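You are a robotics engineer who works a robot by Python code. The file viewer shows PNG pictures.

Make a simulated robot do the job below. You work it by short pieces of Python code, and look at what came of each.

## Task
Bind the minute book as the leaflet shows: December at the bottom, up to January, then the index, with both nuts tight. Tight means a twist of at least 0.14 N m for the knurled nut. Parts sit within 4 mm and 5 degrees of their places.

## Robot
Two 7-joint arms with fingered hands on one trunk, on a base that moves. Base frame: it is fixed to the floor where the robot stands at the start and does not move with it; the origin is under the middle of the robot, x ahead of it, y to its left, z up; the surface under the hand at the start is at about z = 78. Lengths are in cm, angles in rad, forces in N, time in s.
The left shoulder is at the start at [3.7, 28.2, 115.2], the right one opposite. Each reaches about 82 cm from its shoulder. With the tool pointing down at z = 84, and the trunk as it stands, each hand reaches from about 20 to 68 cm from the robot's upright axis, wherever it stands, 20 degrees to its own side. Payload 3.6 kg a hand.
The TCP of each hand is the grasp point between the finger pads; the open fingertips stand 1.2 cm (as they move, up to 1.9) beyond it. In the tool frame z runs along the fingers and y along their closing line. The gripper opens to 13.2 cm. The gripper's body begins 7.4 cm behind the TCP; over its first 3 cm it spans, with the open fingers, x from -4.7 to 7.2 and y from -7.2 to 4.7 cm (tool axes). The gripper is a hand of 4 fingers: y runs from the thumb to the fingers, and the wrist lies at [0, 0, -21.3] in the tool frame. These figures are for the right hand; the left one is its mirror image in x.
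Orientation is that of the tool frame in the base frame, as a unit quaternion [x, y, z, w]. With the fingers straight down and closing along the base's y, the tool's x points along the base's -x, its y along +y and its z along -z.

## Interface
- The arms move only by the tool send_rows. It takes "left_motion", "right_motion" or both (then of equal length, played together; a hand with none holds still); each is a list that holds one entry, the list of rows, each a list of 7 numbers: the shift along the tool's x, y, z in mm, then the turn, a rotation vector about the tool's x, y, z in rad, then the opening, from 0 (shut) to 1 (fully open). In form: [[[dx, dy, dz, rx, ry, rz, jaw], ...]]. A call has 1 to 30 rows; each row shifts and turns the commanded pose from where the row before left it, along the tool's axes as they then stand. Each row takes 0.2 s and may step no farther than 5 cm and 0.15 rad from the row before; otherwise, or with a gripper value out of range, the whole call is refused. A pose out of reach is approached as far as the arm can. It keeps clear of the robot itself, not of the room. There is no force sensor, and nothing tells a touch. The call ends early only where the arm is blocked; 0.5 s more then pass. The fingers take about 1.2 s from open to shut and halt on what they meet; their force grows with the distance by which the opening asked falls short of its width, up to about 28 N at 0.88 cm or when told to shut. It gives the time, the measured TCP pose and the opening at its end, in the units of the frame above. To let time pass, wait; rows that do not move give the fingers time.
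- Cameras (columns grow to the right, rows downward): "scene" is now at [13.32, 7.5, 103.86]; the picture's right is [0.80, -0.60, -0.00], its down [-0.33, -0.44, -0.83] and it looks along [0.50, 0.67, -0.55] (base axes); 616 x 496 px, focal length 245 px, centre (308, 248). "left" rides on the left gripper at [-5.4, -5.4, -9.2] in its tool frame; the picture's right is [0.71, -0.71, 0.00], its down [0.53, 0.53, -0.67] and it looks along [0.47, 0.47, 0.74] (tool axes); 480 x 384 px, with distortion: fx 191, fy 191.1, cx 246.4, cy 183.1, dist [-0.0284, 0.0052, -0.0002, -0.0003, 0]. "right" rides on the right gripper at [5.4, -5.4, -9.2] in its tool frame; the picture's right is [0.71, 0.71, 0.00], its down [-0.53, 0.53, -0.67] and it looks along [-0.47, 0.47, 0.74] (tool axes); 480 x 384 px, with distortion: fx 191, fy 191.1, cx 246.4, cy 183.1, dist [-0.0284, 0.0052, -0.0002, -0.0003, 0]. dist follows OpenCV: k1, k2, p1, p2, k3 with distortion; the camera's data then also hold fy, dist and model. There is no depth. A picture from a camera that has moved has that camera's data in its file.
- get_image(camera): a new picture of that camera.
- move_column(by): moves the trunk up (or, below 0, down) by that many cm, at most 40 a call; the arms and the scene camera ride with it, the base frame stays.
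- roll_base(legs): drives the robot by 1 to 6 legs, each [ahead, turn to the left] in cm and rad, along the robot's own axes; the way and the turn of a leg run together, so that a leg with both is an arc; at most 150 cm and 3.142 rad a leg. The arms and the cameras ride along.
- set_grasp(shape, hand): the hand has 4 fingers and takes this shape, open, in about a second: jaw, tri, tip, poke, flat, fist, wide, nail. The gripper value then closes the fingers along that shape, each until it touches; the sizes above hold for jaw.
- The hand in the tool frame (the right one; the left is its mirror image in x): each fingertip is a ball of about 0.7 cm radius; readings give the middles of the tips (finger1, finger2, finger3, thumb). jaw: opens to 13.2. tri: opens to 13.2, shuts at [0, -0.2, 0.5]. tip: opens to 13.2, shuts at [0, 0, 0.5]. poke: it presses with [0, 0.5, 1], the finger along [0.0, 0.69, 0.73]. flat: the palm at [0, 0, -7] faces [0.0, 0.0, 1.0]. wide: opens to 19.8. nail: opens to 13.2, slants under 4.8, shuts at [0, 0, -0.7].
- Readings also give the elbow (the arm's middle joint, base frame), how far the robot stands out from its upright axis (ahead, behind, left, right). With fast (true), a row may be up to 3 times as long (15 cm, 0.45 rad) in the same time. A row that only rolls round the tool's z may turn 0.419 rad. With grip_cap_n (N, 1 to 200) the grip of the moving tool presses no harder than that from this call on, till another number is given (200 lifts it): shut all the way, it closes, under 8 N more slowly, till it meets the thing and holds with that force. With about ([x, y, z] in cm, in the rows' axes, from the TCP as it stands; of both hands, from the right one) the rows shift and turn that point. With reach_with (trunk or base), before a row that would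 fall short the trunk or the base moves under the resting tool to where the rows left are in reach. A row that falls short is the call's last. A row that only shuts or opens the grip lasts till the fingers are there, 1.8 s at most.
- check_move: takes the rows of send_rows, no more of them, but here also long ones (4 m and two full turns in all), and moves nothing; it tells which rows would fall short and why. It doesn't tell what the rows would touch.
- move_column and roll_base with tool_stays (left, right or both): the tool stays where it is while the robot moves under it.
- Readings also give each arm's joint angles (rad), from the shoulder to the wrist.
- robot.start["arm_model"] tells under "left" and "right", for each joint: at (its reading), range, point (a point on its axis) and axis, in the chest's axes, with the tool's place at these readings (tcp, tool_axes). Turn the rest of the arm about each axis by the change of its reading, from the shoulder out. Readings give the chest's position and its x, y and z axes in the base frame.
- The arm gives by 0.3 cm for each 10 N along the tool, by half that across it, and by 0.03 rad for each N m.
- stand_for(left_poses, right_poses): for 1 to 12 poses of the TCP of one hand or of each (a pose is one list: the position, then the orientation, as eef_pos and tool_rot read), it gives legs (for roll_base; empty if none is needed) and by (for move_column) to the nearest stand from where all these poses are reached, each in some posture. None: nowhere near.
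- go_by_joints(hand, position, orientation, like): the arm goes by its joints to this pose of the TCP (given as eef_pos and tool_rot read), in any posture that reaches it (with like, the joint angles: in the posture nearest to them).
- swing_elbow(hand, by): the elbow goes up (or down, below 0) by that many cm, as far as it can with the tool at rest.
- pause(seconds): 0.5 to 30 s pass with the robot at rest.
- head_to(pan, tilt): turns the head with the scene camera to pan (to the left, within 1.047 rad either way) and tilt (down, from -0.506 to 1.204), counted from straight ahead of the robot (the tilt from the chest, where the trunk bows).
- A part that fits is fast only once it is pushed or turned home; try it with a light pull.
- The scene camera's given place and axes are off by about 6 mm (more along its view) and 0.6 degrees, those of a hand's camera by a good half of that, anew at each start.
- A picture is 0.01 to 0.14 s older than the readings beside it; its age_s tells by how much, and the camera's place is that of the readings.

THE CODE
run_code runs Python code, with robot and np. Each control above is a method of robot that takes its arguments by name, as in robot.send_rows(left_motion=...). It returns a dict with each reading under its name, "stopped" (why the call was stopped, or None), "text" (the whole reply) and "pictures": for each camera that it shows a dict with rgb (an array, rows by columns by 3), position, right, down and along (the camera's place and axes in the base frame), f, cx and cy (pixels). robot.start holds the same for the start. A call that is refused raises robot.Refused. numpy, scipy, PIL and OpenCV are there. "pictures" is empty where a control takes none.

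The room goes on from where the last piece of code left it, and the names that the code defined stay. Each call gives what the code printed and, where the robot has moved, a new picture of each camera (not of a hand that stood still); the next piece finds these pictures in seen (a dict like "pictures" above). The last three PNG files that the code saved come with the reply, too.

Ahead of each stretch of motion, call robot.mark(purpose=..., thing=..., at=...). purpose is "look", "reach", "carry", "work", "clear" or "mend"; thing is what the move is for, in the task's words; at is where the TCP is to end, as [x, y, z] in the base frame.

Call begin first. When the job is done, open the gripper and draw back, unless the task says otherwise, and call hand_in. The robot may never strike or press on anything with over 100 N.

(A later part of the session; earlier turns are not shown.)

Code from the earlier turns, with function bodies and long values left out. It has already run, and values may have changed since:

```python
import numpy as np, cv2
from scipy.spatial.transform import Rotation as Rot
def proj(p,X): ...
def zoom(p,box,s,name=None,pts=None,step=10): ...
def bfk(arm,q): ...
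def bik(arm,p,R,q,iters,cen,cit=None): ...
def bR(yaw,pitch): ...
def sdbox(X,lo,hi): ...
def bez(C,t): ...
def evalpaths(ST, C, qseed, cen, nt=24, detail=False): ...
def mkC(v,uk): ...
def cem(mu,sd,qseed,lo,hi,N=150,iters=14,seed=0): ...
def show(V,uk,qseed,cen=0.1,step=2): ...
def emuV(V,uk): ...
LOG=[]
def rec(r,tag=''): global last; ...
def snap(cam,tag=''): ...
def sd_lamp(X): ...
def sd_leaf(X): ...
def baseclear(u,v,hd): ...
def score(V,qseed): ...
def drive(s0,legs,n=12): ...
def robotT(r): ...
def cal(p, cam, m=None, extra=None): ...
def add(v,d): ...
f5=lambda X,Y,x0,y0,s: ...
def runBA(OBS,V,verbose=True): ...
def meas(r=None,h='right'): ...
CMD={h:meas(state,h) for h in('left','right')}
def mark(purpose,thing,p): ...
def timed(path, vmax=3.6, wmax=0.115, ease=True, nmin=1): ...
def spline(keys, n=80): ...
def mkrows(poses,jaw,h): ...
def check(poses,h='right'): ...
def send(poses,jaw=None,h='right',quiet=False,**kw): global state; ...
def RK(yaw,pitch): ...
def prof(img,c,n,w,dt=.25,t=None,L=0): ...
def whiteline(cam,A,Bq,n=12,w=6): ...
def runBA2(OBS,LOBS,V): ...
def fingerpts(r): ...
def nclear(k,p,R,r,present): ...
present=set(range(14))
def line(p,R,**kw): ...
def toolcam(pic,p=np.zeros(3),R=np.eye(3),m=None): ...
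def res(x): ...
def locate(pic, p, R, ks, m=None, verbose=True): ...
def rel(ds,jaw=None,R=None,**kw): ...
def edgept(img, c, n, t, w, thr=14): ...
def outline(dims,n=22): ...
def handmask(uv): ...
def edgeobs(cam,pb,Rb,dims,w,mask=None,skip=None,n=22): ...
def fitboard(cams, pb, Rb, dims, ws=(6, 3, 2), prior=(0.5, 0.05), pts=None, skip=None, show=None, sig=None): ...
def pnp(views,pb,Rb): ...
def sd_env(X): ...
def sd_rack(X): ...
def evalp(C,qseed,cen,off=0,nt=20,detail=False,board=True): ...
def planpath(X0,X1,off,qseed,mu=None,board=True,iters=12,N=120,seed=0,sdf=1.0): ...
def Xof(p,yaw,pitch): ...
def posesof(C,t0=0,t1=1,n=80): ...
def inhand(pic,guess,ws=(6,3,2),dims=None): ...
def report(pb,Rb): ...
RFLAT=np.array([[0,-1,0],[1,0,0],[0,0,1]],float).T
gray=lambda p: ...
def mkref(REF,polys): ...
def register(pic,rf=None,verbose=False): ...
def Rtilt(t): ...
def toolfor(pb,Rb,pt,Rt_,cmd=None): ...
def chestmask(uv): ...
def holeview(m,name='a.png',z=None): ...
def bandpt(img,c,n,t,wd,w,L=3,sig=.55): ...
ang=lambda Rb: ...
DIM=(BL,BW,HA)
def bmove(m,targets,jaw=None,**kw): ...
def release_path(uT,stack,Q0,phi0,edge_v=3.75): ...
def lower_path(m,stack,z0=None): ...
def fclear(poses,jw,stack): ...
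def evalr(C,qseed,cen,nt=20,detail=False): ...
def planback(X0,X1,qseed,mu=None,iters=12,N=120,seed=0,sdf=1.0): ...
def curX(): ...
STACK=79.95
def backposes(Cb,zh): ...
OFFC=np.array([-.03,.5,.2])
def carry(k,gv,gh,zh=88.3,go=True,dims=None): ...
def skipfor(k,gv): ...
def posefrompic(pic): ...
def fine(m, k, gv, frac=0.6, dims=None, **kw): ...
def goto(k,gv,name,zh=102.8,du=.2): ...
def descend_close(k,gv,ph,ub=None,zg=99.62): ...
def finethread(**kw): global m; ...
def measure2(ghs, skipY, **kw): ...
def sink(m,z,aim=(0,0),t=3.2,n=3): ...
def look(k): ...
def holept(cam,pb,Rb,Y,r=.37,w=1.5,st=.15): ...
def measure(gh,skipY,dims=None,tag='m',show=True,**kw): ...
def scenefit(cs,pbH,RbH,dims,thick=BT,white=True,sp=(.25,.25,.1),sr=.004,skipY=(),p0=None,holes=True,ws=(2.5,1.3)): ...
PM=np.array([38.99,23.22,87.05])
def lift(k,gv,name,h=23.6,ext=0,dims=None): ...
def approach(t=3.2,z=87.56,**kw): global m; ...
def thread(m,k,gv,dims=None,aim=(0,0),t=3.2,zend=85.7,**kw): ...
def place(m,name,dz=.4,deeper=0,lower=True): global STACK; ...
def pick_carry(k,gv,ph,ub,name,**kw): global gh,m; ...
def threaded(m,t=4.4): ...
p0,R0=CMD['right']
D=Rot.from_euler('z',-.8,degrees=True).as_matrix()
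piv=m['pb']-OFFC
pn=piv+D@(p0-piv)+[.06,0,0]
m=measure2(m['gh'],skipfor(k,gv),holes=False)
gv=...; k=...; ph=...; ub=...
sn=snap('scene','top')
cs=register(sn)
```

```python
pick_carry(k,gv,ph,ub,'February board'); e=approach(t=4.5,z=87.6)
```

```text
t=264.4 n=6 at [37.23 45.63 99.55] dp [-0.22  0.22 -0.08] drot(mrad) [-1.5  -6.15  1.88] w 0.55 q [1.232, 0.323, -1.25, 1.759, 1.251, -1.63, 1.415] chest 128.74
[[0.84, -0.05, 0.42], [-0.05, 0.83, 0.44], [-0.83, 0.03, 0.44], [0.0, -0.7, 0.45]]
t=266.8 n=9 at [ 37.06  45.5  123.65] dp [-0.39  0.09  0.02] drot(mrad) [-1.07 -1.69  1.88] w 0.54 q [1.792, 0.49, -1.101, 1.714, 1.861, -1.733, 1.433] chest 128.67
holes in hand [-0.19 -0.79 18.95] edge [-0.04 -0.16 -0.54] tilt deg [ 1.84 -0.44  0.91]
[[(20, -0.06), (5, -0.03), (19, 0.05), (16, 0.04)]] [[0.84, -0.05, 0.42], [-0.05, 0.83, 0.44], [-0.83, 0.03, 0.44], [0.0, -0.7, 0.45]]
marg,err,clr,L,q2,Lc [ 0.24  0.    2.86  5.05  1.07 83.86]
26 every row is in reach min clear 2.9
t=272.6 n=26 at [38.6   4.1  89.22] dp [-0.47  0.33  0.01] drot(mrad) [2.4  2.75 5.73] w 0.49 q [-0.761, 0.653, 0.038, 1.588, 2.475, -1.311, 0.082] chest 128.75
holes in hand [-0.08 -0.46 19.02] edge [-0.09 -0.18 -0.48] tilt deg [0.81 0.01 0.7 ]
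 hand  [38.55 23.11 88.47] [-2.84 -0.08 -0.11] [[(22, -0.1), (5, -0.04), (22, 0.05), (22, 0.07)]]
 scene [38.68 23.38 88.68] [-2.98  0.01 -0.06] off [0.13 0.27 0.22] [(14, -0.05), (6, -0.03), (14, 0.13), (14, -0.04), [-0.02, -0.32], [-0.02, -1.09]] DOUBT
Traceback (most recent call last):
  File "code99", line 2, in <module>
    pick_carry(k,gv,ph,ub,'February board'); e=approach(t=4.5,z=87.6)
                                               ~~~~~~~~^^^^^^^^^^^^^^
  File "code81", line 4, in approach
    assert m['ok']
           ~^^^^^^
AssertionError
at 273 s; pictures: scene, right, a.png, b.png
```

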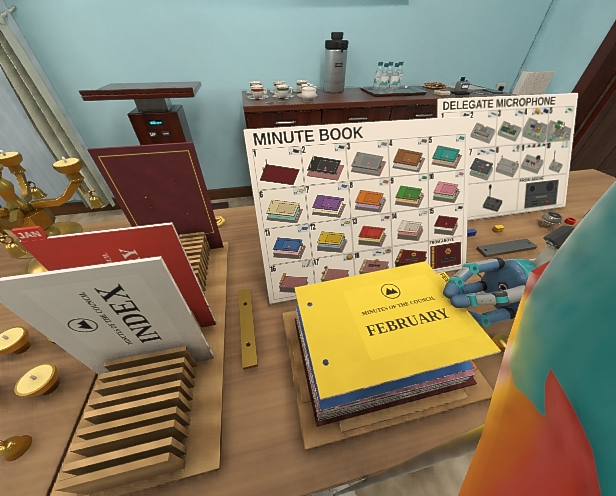

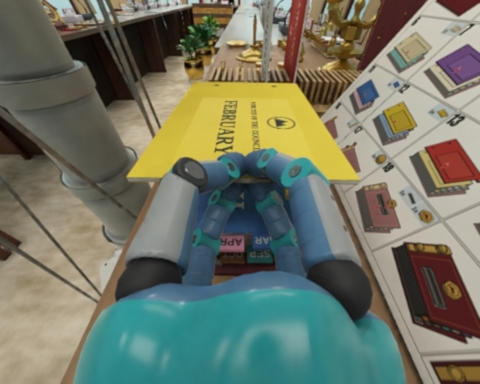

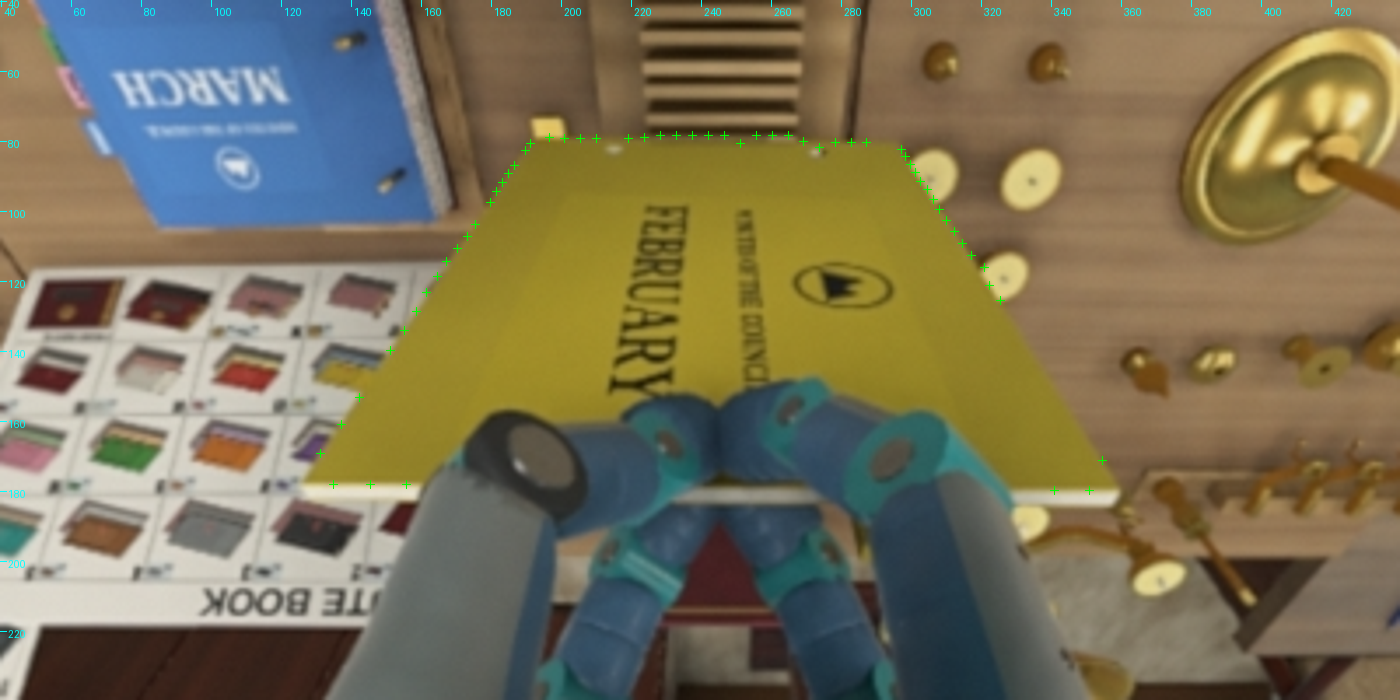

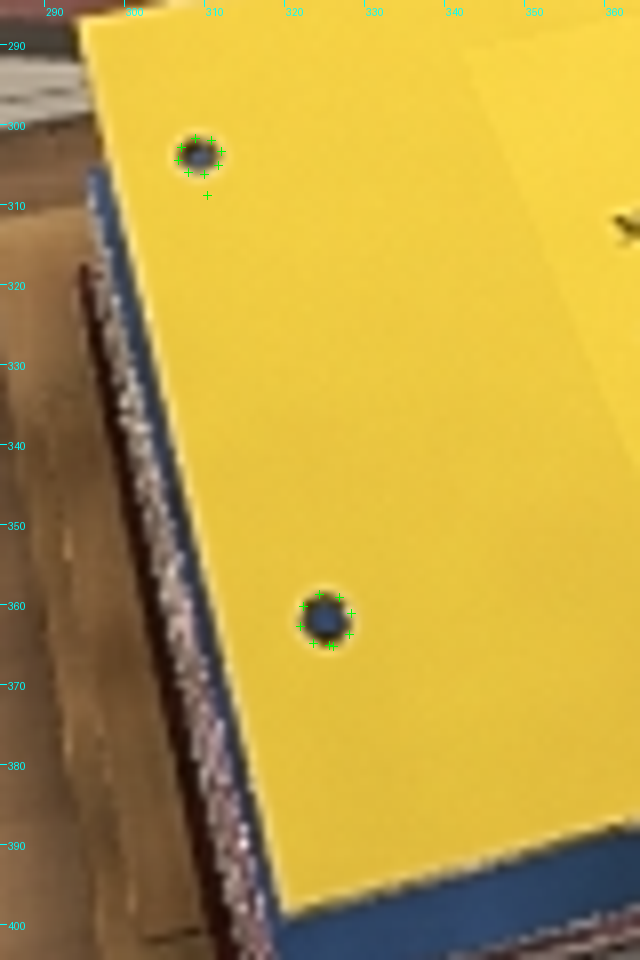

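```python
m['ok']=True
e=approach(t=4.5,z=87.62,holes=False)
```

```text
t=273.9 n=4 at [39.01  3.96 88.88] dp [-0.23  0.25  0.17] drot(mrad) [4.03 0.88 3.77] w 0.48 q [-0.756, 0.658, 0.038, 1.585, 2.461, -1.297, 0.084] chest 128.75
holes in hand [-0.05 -0.46 19.02] edge [-0.08 -0.18 -0.48] tilt deg [0.82 0.08 0.78]
 hand  [39.01 22.94 87.66] [-4.25 -0.12 -0.23] [[(22, -0.11), (5, -0.04), (22, 0.07), (22, 0.06)]]
 scene [38.97 23.25 87.84] [-4.26  0.05 -0.14] off [-0.04  0.31  0.19] [(14, -0.03), (6, -0.0), (14, -0.0), (14, -0.0)] OK
 err [-0.02  0.03] -0.14 z 87.84
at 274 s; pictures: scene, right, b.png
```

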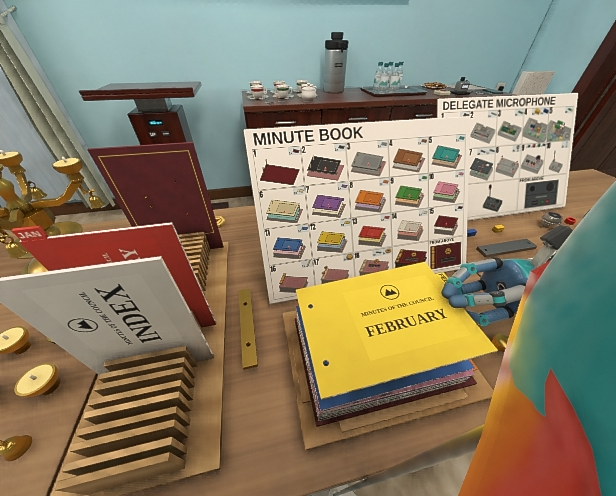

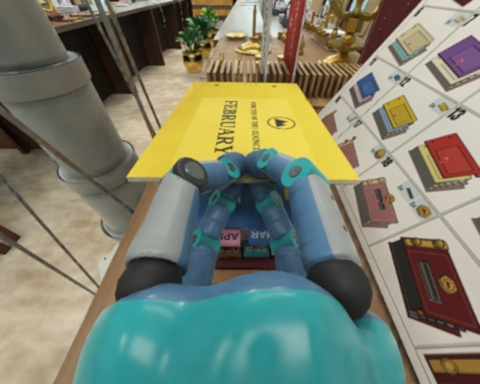

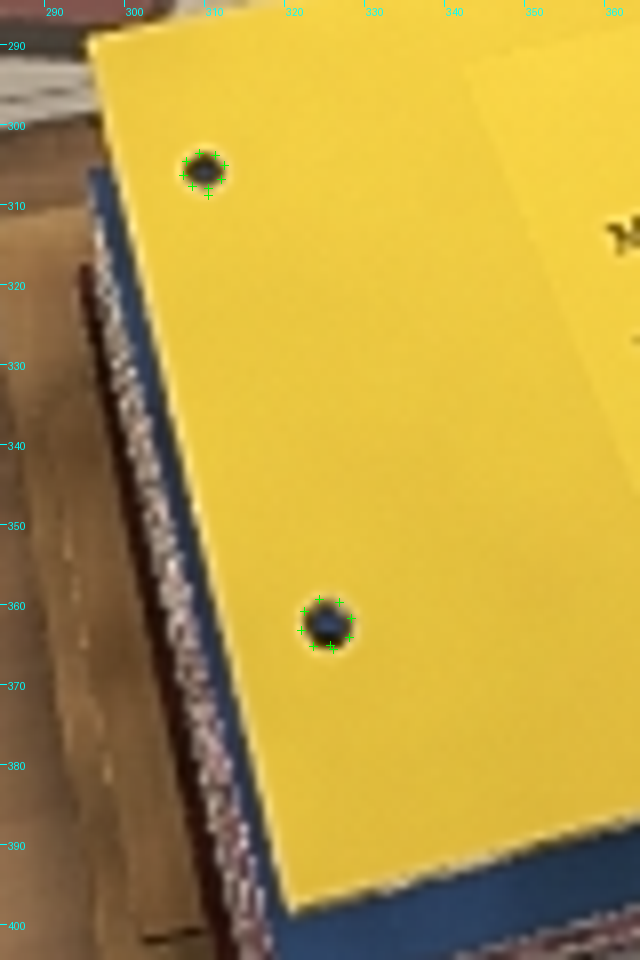

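```python
PT=np.array([38.985,23.195])
def thread2(t,dims=None,zmid=86.62,zend=85.7,dt=1.2,**kw):
    global m
    kw['holes']=False
    z=m['pb'][2];zs=[(z-.15,t),(87.25,t),(86.9,t+.1),(zmid,t+.25)] if z>87.6 else [(z-.15,t),(86.95,t+.1),(zmid,t+.25)]
    send([toolfor(m['pb'],m['Rb'],np.r_[PT,z],Rtilt(t_)) for z,t_ in zs])
    m=measure2(m['gh'],skipfor(k,gv),dims=dims,**kw);e=m['pb'][:2]-PT;print(' mid err',e,ang(m['Rb']))
    if m['pb'][2]>zmid+.35 or np.abs(e).max()>.2: holeview(m,'c.png');return False
    a=PT-.3*e
    send([toolfor(m['pb'],m['Rb'],np.r_[a,z],Rtilt(t_)) for z,t_ in((min(m['pb'][2]-.05,86.52),t+.3),(86.2,t+.3+.4*(dt-.3)),(zend,t+dt))])
    m=measure2(m['gh'],skipfor(k,gv),dims=dims,**kw);holeview(m,'c.png');return threaded(m,t+dt)
if thread2(4.5):
    place(m,'February board'); present.discard(k)
    k,gv=6,45.58
    ph,ub=goto(k,gv,'January board',zh=102.6)
```

```text
t=275.3 n=4 at [39.01  3.8  87.62] dp [-0.3   0.14 -0.04] drot(mrad) [ 0.61 -4.48  1.92] w 0.49 q [-0.738, 0.648, 0.03, 1.548, 2.443, -1.302, 0.065] chest 128.75
holes in hand [-0.07 -0.45 19.02] edge [-0.06 -0.18 -0.48] tilt deg [ 0.79 -0.03  0.88]
 hand  [38.98 22.77 86.16] [-4.97 -0.37 -0.1 ] [[(22, -0.15), (5, -0.07), (22, 0.07), (22, 0.05)]]
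 scene [38.98 23.16 86.46] [-4.9  -0.37 -0.18] off [-0.    0.39  0.3 ] [(14, -0.03), (6, -0.02), (14, -0.03), (13, -0.09)] OK
 mid err [-0.   -0.04] [-4.9  -0.37 -0.18]
t=277.1 n=3 at [39.25  3.87 86.98] dp [-0.13  0.15 -0.19] drot(mrad) [3.34 1.42 0.66] w 0.49 q [-0.723, 0.663, 0.003, 1.531, 2.452, -1.285, 0.065] chest 128.88
holes in hand [-0.19 -0.52 18.99] edge [-0.07 -0.17 -0.5 ] tilt deg [ 1.01 -0.37  0.87]
 hand  [39.05 22.81 85.37] [-5.4   0.34  0.36] [[(22, -0.09), (5, -0.05), (22, 0.12), (21, 0.04)]]
 scene [39.07 23.22 85.69] [-5.44  0.46  0.32] off [0.02 0.41 0.31] [(14, -0.02), (6, -0.09), (14, -0.0), (13, 0.06)] OK
[39.2   4.18 86.83] 8.2 0.19 every row is in reach
t=280.5 n=5 at [39.16  0.48 86.35] dp [-0.04  0.21  0.08] drot(mrad) [ 2.38 -2.02 -0.02] w 2.5 q [-0.92, 0.876, 0.033, 1.843, 2.197, -0.864, 0.335] chest 128.88
back: marg,err,clr,L,q2,Lc [ 0.22  0.    3.02  3.23  1.04 52.14]
23 every row is in reach [1.03 1.11 2.21 3.67 5.33 7.12] {}
t=285.7 n=23 at [ 48.88  45.91 102.68] dp [-0.13  0.33  0.08] drot(mrad) [-1.07 -1.69 -0.07] w 1.97 q [1.22, 0.447, -1.086, 1.56, 1.278, -1.686, 1.063] chest 128.9
hand [ 48.68  45.85 102.62] cmd [ 49.01  45.58 102.6 ] board 48.81 leans {6: (0.07, 10)}
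at 286 s; pictures: scene, right, c.png, b.png, a.png
```

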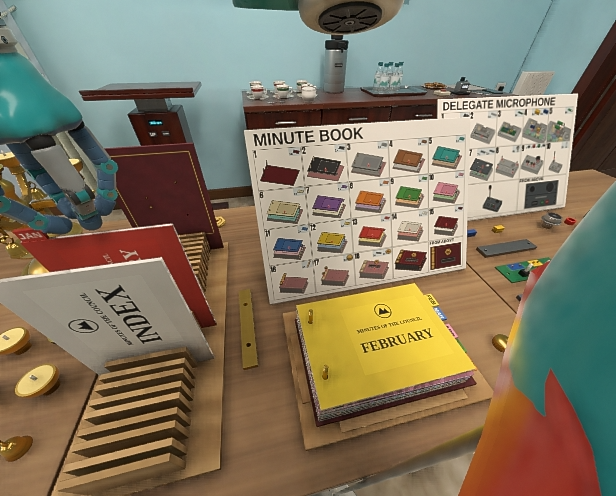

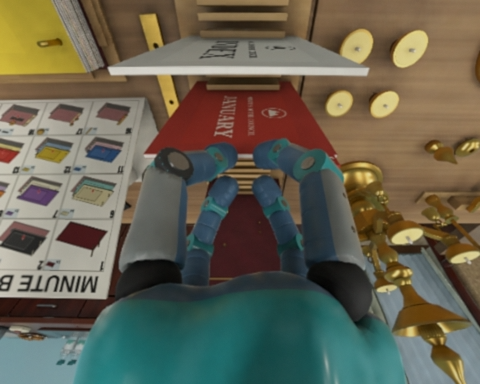

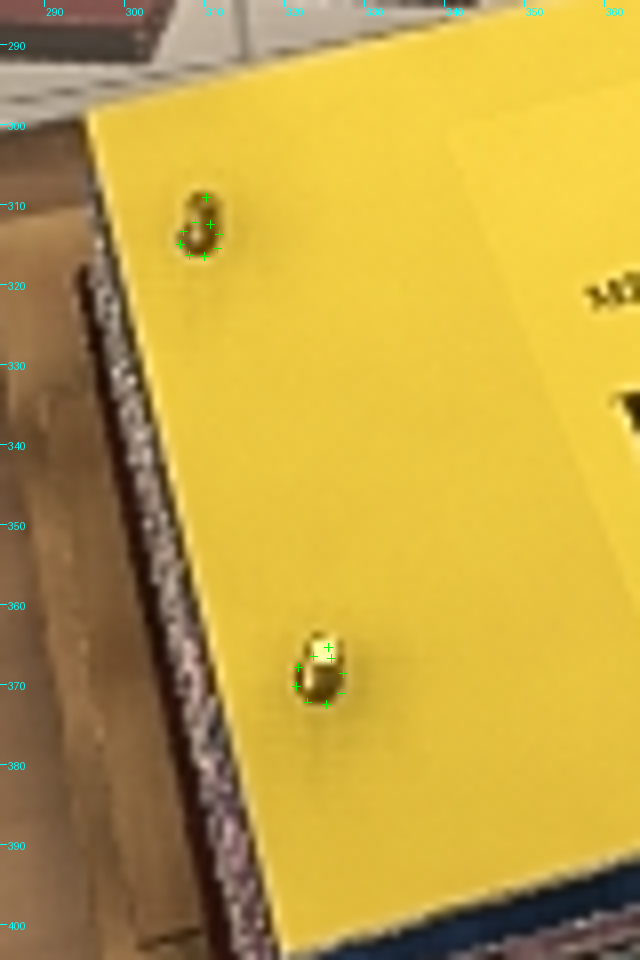

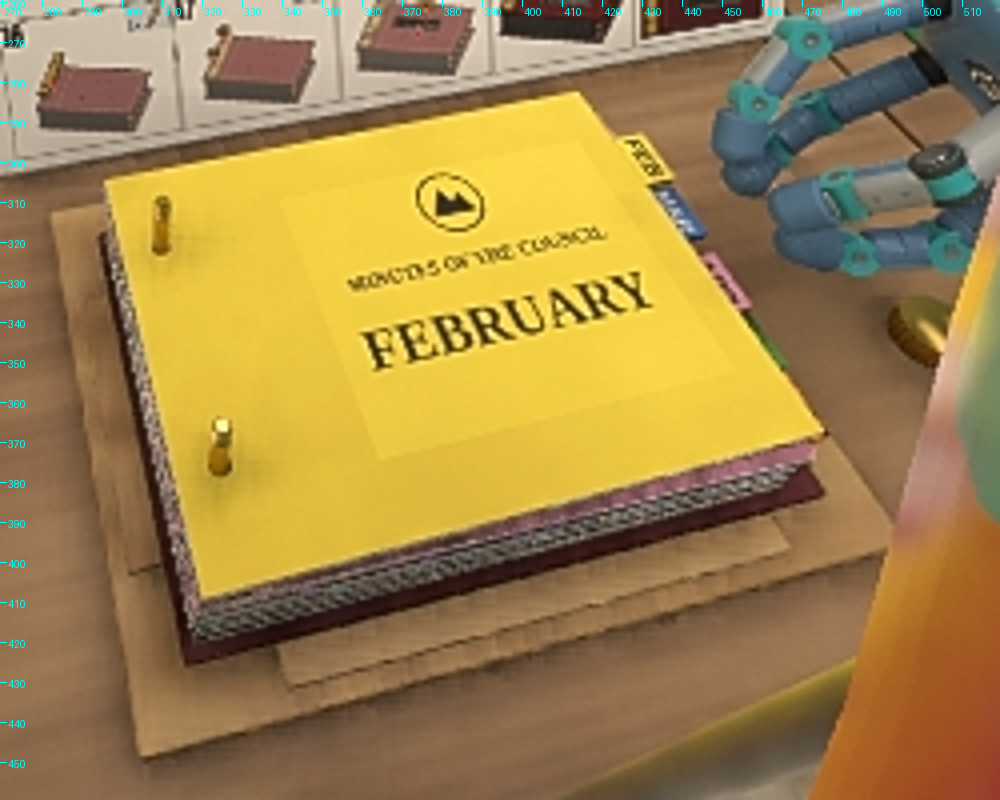

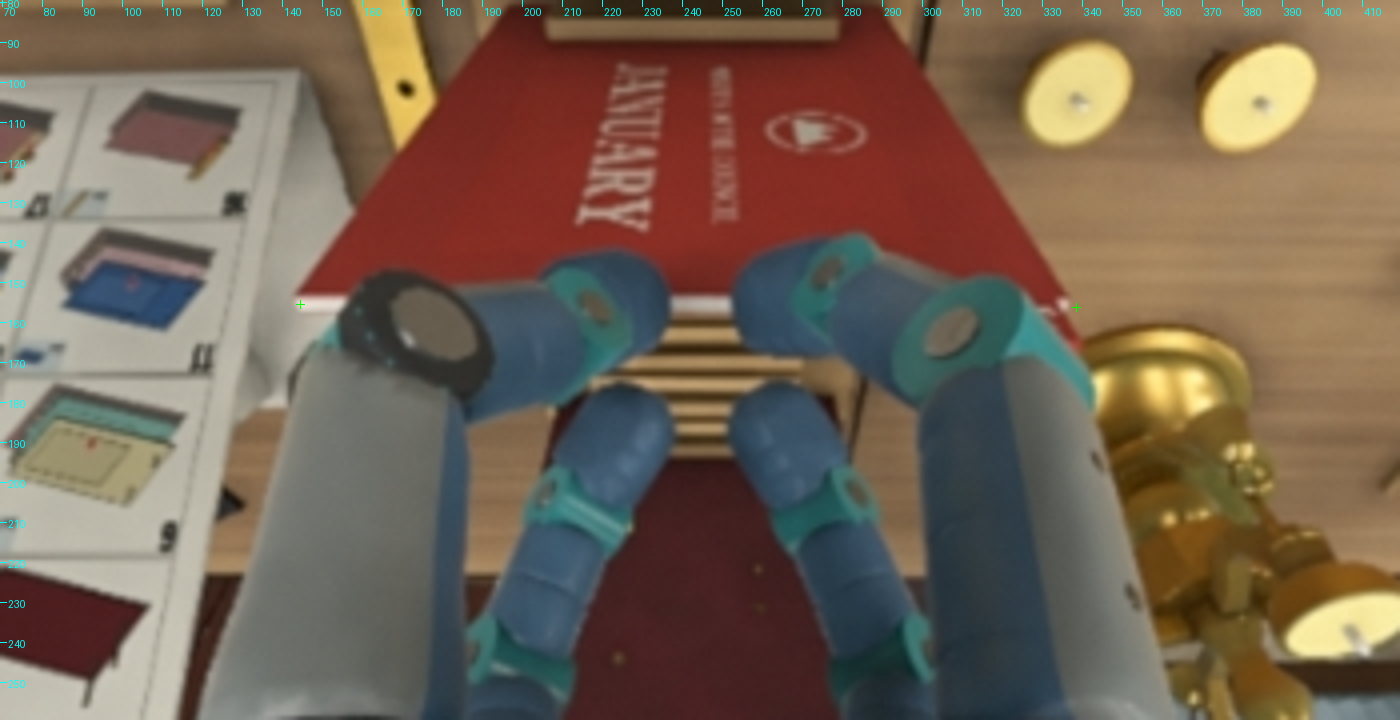

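```python
sn=snap('scene','top');cs=register(sn)
pb,Rb,inf=scenefit(cs,np.r_[PM[:2],STACK],RFLAT,DIM,skipY=[(2.4,4.8)],holes=False,sp=(.2,.2,.05),sr=.002);print(pb,ang(Rb),inf)
zoom(cs,(296,298,340,384),11,'a.png',pts=proj(cs,[[u,23.22,z] for u in(34.99,42.99) for z in(87.05,86.05,STACK)]),step=5)
old=[r for t,r in LOG if t=='rel'][-3]
print([ (t,list(r['pictures'].keys())) for t,r in LOG[-6:]])
```

```text
[39.05 23.15 83.93] [ 0.07 -0.02  0.35] [(14, 0.06), (11, 0.05), (14, -0.02), (14, -0.05)]
[('rows', []), ('rows', []), ('rel', ['scene']), ('rows', []), ('hov', ['right']), ('top', ['scene'])]
at 286 s; pictures: a.png
```

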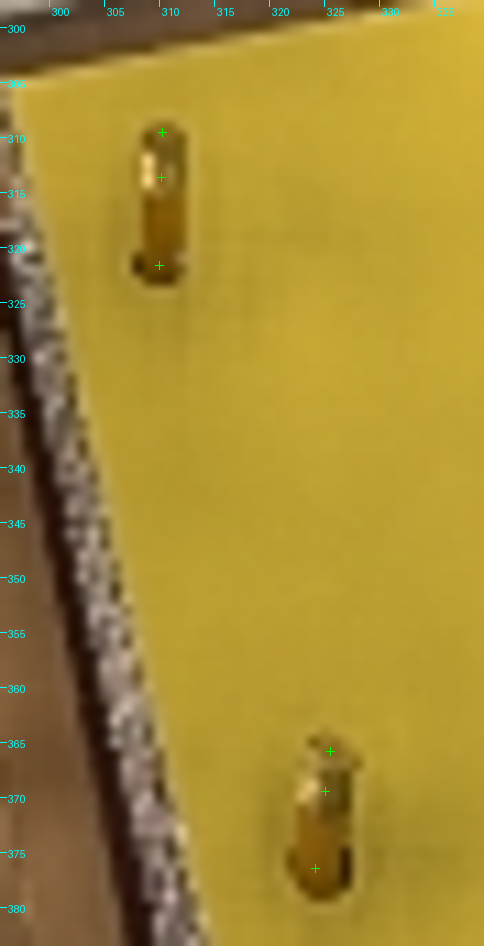

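```python
def approach(t=3.2,z=87.56,**kw):
    global m
    assert abs(m['pb'][2]-m['pbH'][2]-.2)<.25 and np.abs(m['pb'][:2]-m['pbH'][:2]-[0,.35]).max()<.3
    res_=(meas()[0]+posefrompic(m['pic'])[0])/2-CMD['right'][0]-np.array([-.04,.16,-.02])
    sink(m,z+res_[2]*.6,aim=res_[:2]*.4+PT-PM[:2],n=4,t=t)
    kw.setdefault('holes',False)
    m=measure(m['gh'],skipfor(k,gv),**kw);e=m['pb'][:2]-PT;print(' err',e,ang(m['Rb'])[2].round(2),'z',m['pb'][2].round(2));holeview(m,'b.png');return e
pick_carry(k,gv,ph,ub,'January board'); e=approach(t=4.8,z=87.62)
```

```text
t=288.1 n=6 at [49.1  45.67 99.58] dp [-0.06  0.25 -0.03] drot(mrad) [-1.07 -1.69 -0.07] w 0.66 q [1.176, 0.435, -1.117, 1.531, 1.232, -1.637, 1.038] chest 128.9
[[0.85, 0.04, 0.51], [0.01, 0.83, 0.4], [-0.85, 0.0, 0.53], [-0.04, -0.8, 0.43]]
t=290.3 n=9 at [ 48.83  45.71 123.64] dp [-0.33  0.29  0.03] drot(mrad) [-1.07 -1.69 -0.07] w 0.65 q [1.723, 0.602, -1.134, 1.489, 1.782, -1.772, 1.072] chest 128.8
holes in hand [-0.7  -0.86 18.87] edge [-0.18 -0.17 -0.61] tilt deg [ 1.98 -1.55  1.61]
[[(22, -0.01), (3, -0.03), (21, 0.01), (19, 0.03)]] [[0.77, 0.05, 0.43], [0.01, 0.83, 0.4], [-0.71, 0.01, 0.34], [0.02, -0.69, 0.36]]
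marg,err,clr,L,q2,Lc [ 0.23  0.    2.84  5.2   1.14 84.54]
27 every row is in reach min clear 2.8
t=296.2 n=27 at [39.12  4.09 88.95] dp [-0.1   0.25 -0.25] drot(mrad) [2.18 1.71 3.05] w 0.65 q [-0.759, 0.665, 0.016, 1.583, 2.503, -1.283, 0.044] chest 128.74
holes in hand [-0.57 -0.43 19.02] edge [-0.24 -0.18 -0.47] tilt deg [ 0.72 -0.97  1.15]
 hand  [39.   23.1  88.11] [-3.08 -0.4  -0.38] [[(22, -0.13), (3, -0.02), (22, 0.06), (22, 0.07)]]
 scene [38.93 23.38 88.36] [-3.17 -0.07 -0.32] off [-0.08  0.27  0.25] [(14, -0.05), (5, -0.06), (14, -0.01), (14, 0.03), [0.05, -0.02], [0.05, 0.43]] OK
t=297.5 n=4 at [39.14  4.03 88.65] dp [-0.21  0.28 -0.28] drot(mrad) [ 2.48  1.73 -2.02] w 0.65 q [-0.766, 0.674, 0.017, 1.597, 2.487, -1.257, 0.054] chest 128.74
holes in hand [-0.58 -0.43 19.02] edge [-0.24 -0.18 -0.47] tilt deg [ 0.7  -1.03  1.11]
 hand  [38.99 23.02 87.27] [-4.72 -0.37 -0.28] [[(22, -0.14), (3, -0.29), (22, 0.05), (22, 0.06)]]
 scene [39.06 23.31 87.54] [-4.91 -0.1  -0.32] off [0.07 0.29 0.27] [(13, -0.06), (5, -0.08), (14, 0.03), (14, 0.04)] OK
 err [0.07 0.12] -0.32 z 87.54
at 297 s; pictures: scene, right, a.png, b.png
```

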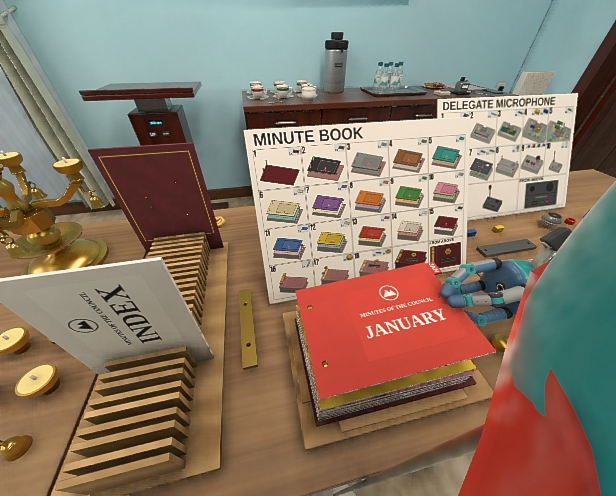

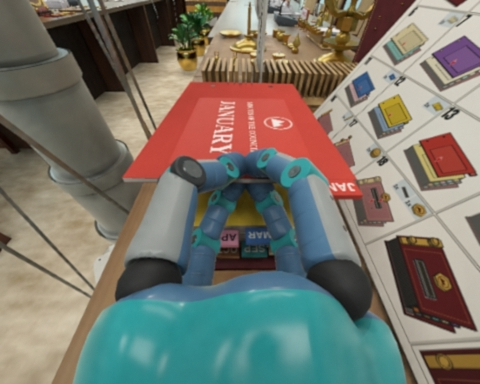

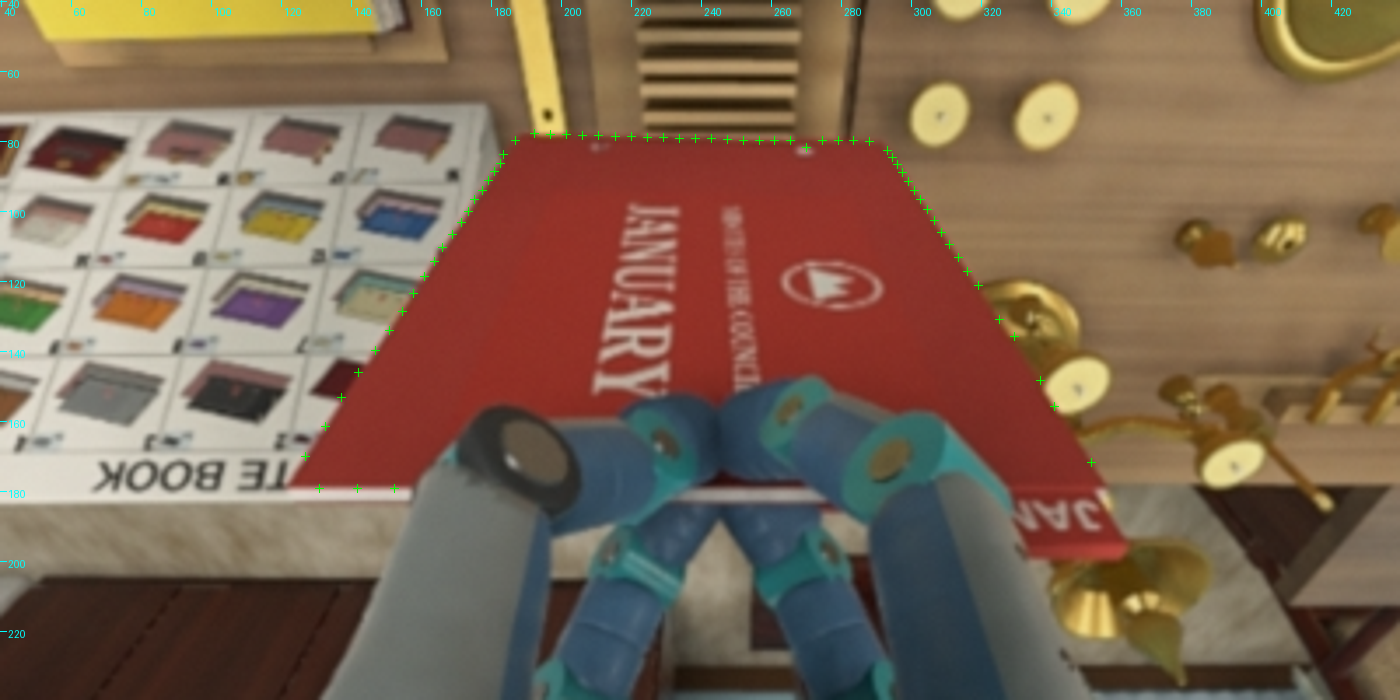

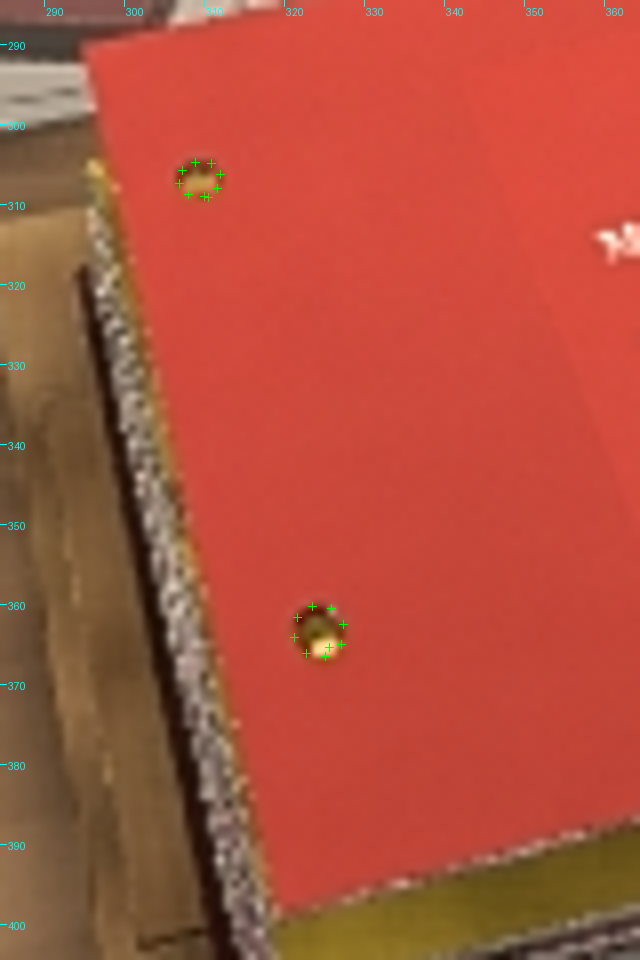

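```python
sink(m,87.5,t=4.8,n=1,aim=PT-PM[:2])
m=measure(m['gh'],skipfor(k,gv),holes=False);e=m['pb'][:2]-PT;print('err',e)
if np.abs(e).max()<.11 and thread2(4.8,dt=1.7):
    place(m,'January board',lower=False); present.discard(k)
    k,gv=4,45.58
    ph,ub=goto(k,gv,'index board',zh=102.5)
```

```text
t=298.2 n=1 at [39.33  3.86 88.64] dp [-0.05  0.23 -0.21] drot(mrad) [ 4.33 -3.65  0.62] w 0.65 q [-0.756, 0.675, 0.016, 1.583, 2.489, -1.272, 0.051] chest 128.74
holes in hand [-0.57 -0.43 19.  ] edge [-0.25 -0.2  -0.49] tilt deg [ 0.65 -0.94  1.09]
 hand  [39.04 22.83 87.33] [-4.55 -0.61  0.08] [[(22, -0.12), (3, -0.24), (22, 0.08), (22, 0.05)]]
 scene [39.04 23.19 87.55] [-4.6  -0.27  0.15] off [-0.01  0.37  0.22] [(14, 0.0), (5, -0.11), (14, 0.04), (14, 0.01)] OK
err [ 0.05 -0.  ]
t=299.3 n=3 at [39.08  4.12 88.13] dp [-0.2   0.48  0.05] drot(mrad) [ 3.47 -2.74  4.02] w 0.65 q [-0.752, 0.67, 0.009, 1.571, 2.478, -1.267, 0.049] chest 128.74
holes in hand [-0.53 -0.92 18.96] edge [-0.25 -0.16 -0.52] tilt deg [ 2.21 -0.86  1.17]
 hand  [38.81 23.09 87.15] [-3.49 -0.22  0.06] [[(22, -0.03), (3, -0.27), (22, 0.06), (22, 0.02)]]
 scene [38.79 23.32 87.33] [-3.53  0.16 -0.  ] off [-0.01  0.23  0.18] [(14, 0.06), (5, -0.08), (14, 0.06), (12, 0.03)] OK
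 mid err [-0.19  0.13] [-3.53  0.16 -0.  ]
at 299 s; pictures: scene, right, c.png
```

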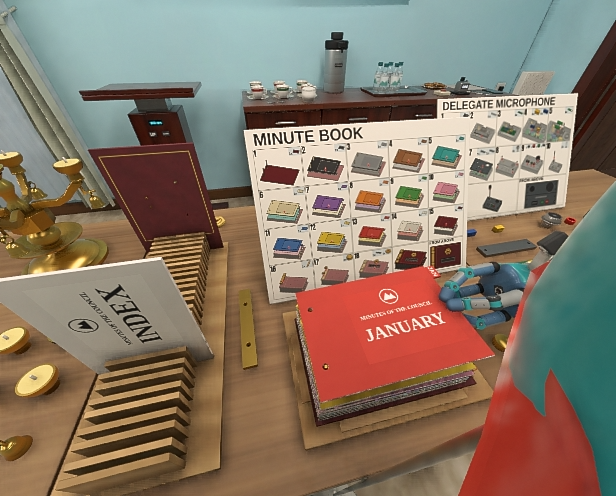

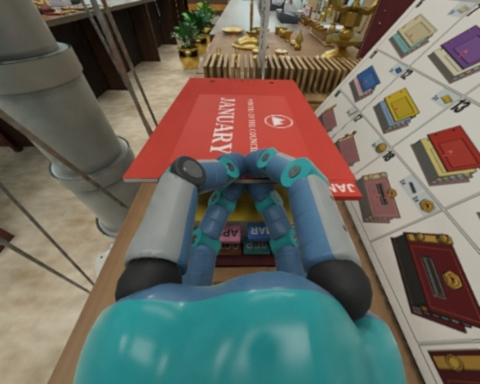

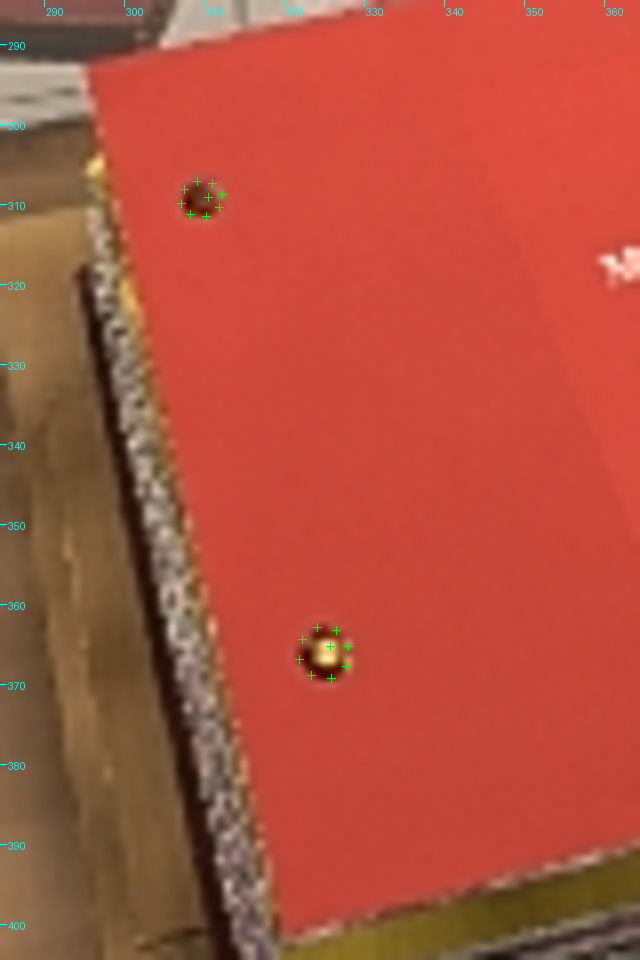

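```python
rel([[.09,-.06,.22],[.19,-.13,.36]])
m=measure2(m['gh'],skipfor(k,gv),holes=False);e=m['pb'][:2]-PT;print('err',e);holeview(m,'c.png')
```

```text
t=300.2 n=2 at [39.3   3.8  88.44] dp [-0.17  0.29  0.  ] drot(mrad) [ 2.02 -0.56  4.52] w 0.65 q [-0.756, 0.677, 0.016, 1.58, 2.482, -1.265, 0.059] chest 128.74
holes in hand [-0.6  -0.59 19.  ] edge [-0.26 -0.19 -0.49] tilt deg [ 1.19 -1.    1.16]
 hand  [38.95 22.77 87.11] [-4.6  -0.09  0.23] [[(22, -0.07), (4, -0.16), (22, 0.04), (22, 0.05)]]
 scene [38.97 23.12 87.27] [-4.71  0.45  0.17] off [0.02 0.35 0.17] [(14, -0.0), (5, -0.09), (14, -0.0), (14, 0.0)] OK
err [-0.01 -0.08]
at 300 s; pictures: scene, right, c.png
```

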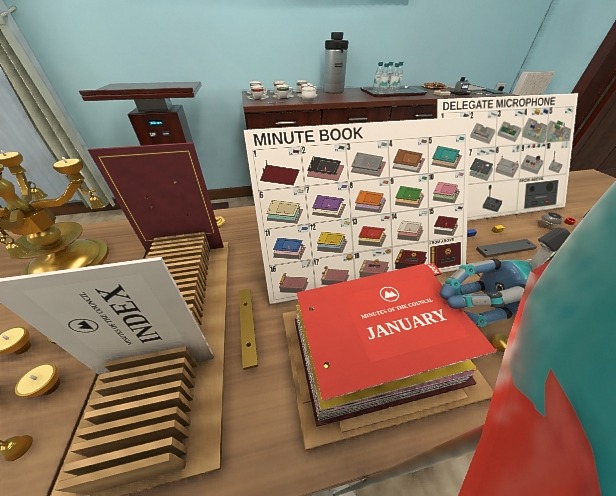

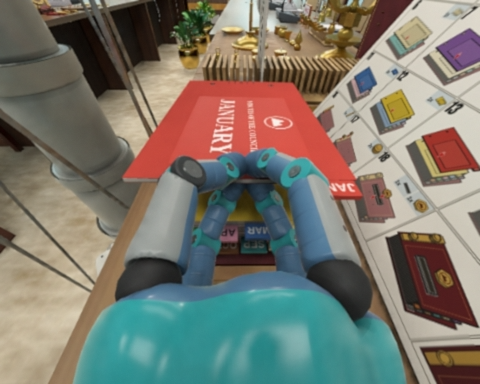

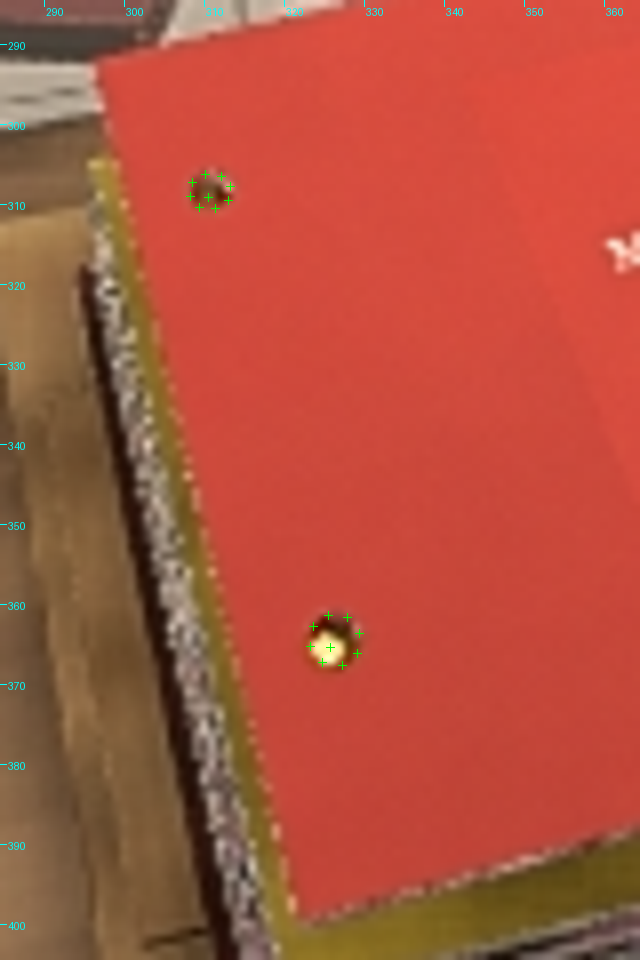

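```python
send([toolfor(m['pb'],m['Rb'],np.r_[PT+[.01,.01],z],Rot.from_euler('y',.25,degrees=True).as_matrix()@Rtilt(t_)) for z,t_ in((87.22,4.7),(87.0,4.8),(86.72,5.0))])
m=measure2(m['gh'],skipfor(k,gv),holes=False);e=m['pb'][:2]-PT;print('err',e);holeview(m,'c.png')
```

```text
t=301.3 n=3 at [39.32  3.9  87.93] dp [-0.12  0.3  -0.05] drot(mrad) [ 1.55 -5.57  5.98] w 0.65 q [-0.745, 0.672, 0.012, 1.564, 2.475, -1.267, 0.047] chest 128.74
holes in hand [-0.54 -0.48 18.97] edge [-0.23 -0.19 -0.52] tilt deg [ 0.85 -0.92  1.35]
 hand  [39.07 22.82 86.38] [-5.25 -0.41  0.05] [[(22, -0.03), (4, -0.08), (22, 0.08), (22, 0.04)]]
 scene [39.1  23.08 86.54] [-5.2  -0.27  0.07] off [0.03 0.25 0.16] [(14, 0.09), (5, -0.03), (14, 0.09), (13, 0.01)] OK
err [ 0.12 -0.12]
at 301 s; pictures: scene, right, c.png
```

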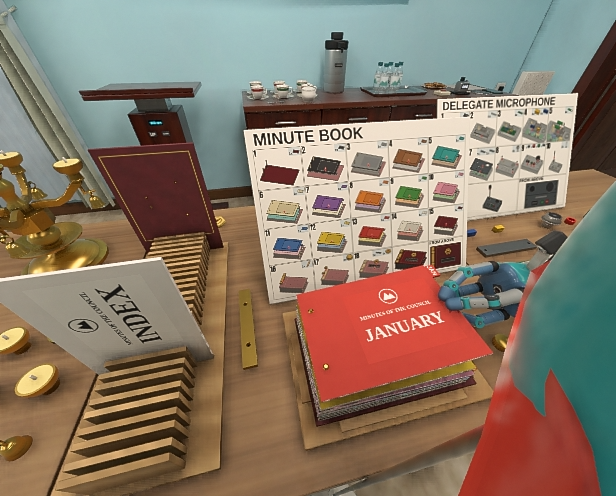

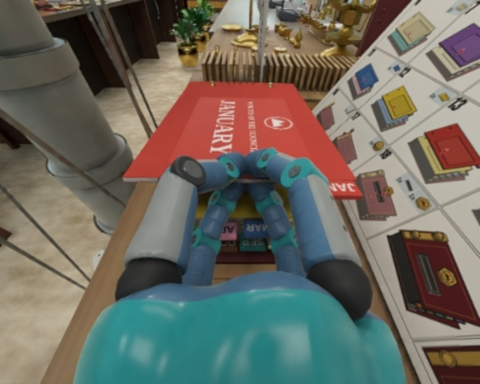

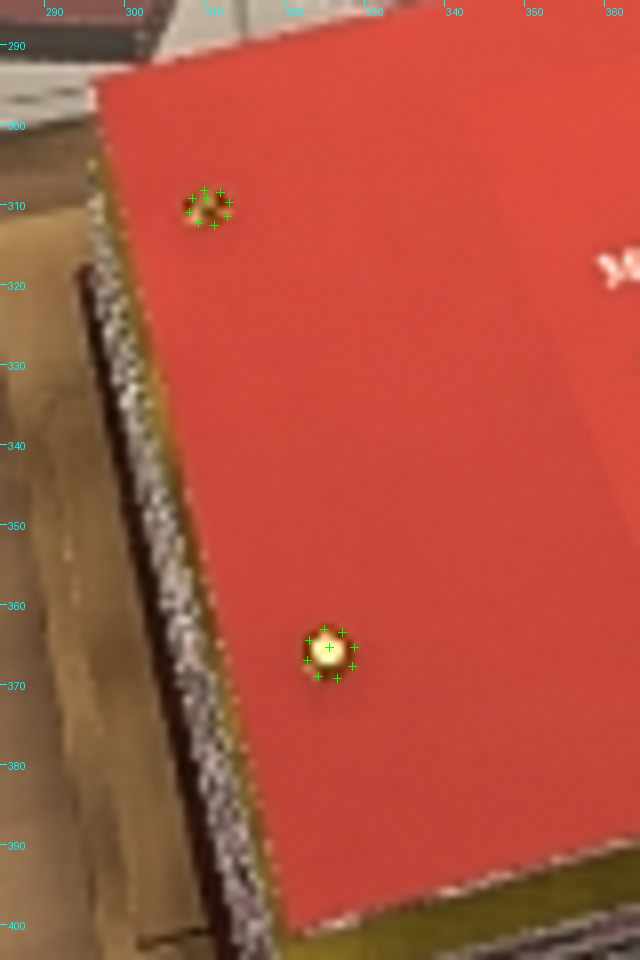

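```python
send([toolfor(m['pb'],m['Rb'],np.r_[PT+[.01,.02],z],Rtilt(t_)) for z,t_ in((86.53,5.25),(86.42,5.35),(86.15,5.7),(85.75,6.4))])
m=measure2(m['gh'],skipfor(k,gv),holes=False);e=m['pb'][:2]-PT;print('err',e);holeview(m,'c.png')
if threaded(m,6.4):
    place(m,'January board',lower=False); present.discard(k)
    k,gv=4,45.58
    ph,ub=goto(k,gv,'index board',zh=102.5)
```

```text
t=302.6 n=4 at [39.15  3.9  87.6 ] dp [-0.16  0.12  0.  ] drot(mrad) [ 1.6  -5.13 -3.61] w 0.65 q [-0.754, 0.668, 0.009, 1.576, 2.463, -1.239, 0.054] chest 128.74
holes in hand [-0.66 -0.98 18.99] edge [-0.21 -0.17 -0.48] tilt deg [ 2.36 -1.39  1.86]
 hand  [38.96 22.87 86.14] [-4.93  0.43 -0.12] [[(22, -0.03), (3, -0.02), (22, 0.06), (22, 0.06)]]
 scene [39.06 23.25 86.3 ] [-4.93  0.65 -0.19] off [0.09 0.38 0.16] [(13, -0.12), (5, -0.05), (14, 0.07), (12, 0.07)] OK
err [0.07 0.05]
at 303 s; pictures: scene, right, c.png
```

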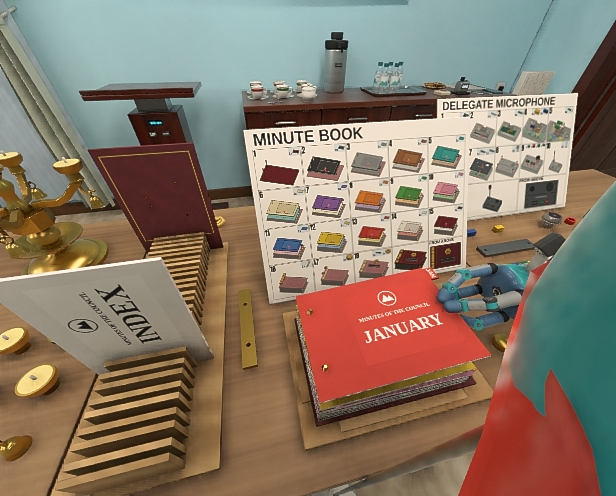

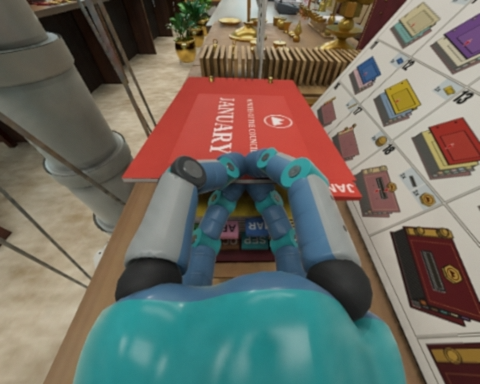

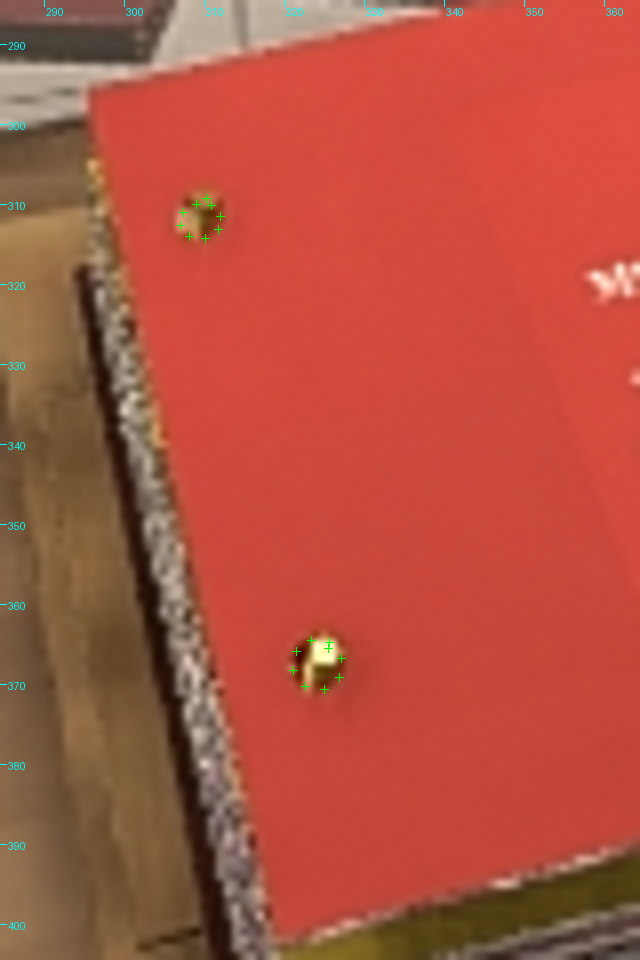

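```python
rel([[-.05,-.04,.08],[-.11,-.09,.12]])
m=measure2(m['gh'],skipfor(k,gv),holes=False);e=m['pb'][:2]-PT;print('err',e);holeview(m,'c.png')
if threaded(m,6.4):
    place(m,'January board',lower=False); present.discard(k)
    k,gv=4,45.58
    ph,ub=goto(k,gv,'index board',zh=102.5)
```

```text
t=303.5 n=2 at [38.98  3.97 87.68] dp [-0.23  0.29 -0.04] drot(mrad) [-2.03 -4.37 -2.18] w 0.6 q [-0.763, 0.668, 0.012, 1.588, 2.459, -1.234, 0.056] chest 128.74
holes in hand [-0.56 -0.4  19.  ] edge [-0.26 -0.19 -0.5 ] tilt deg [ 0.6  -0.9   1.17]
 hand  [38.87 22.86 85.59] [-6.91 -0.22 -0.49] [[(21, -0.06), (5, -0.11), (22, 0.05), (22, 0.04)]]
 scene [39.05 23.2  85.8 ] [-7.05  0.12 -0.71] off [0.18 0.33 0.22] [(13, 0.01), (5, -0.06), (14, 0.05), (13, 0.14)] OK
err [0.07 0.  ]
[39.23  4.1  87.06] 7.4 0.19 every row is in reach
t=306.5 n=5 at [39.07  0.49 86.66] dp [-0.16  0.3  -0.01] drot(mrad) [ 5.08 -5.97  4.11] w 2.44 q [-0.934, 0.906, 0.021, 1.855, 2.234, -0.843, 0.309] chest 128.8
back: marg,err,clr,L,q2,Lc [ 0.2   0.    3.03  3.29  1.06 51.28]
24 every row is in reach [1.12 1.03 1.91 3.12 4.51 6.05] {}
t=311.6 n=24 at [ 42.9   46.08 102.38] dp [-0.31  0.5  -0.12] drot(mrad) [ 4.45 -0.44  4.27] w 1.92 q [1.23, 0.4, -1.14, 1.686, 1.283, -1.681, 1.243] chest 128.79
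hand [ 42.79  45.91 102.44] cmd [ 43.21  45.58 102.5 ] board 43.01 leans {4: (0.01, 9)}
at 312 s; pictures: scene, right, c.png, b.png, a.png
```

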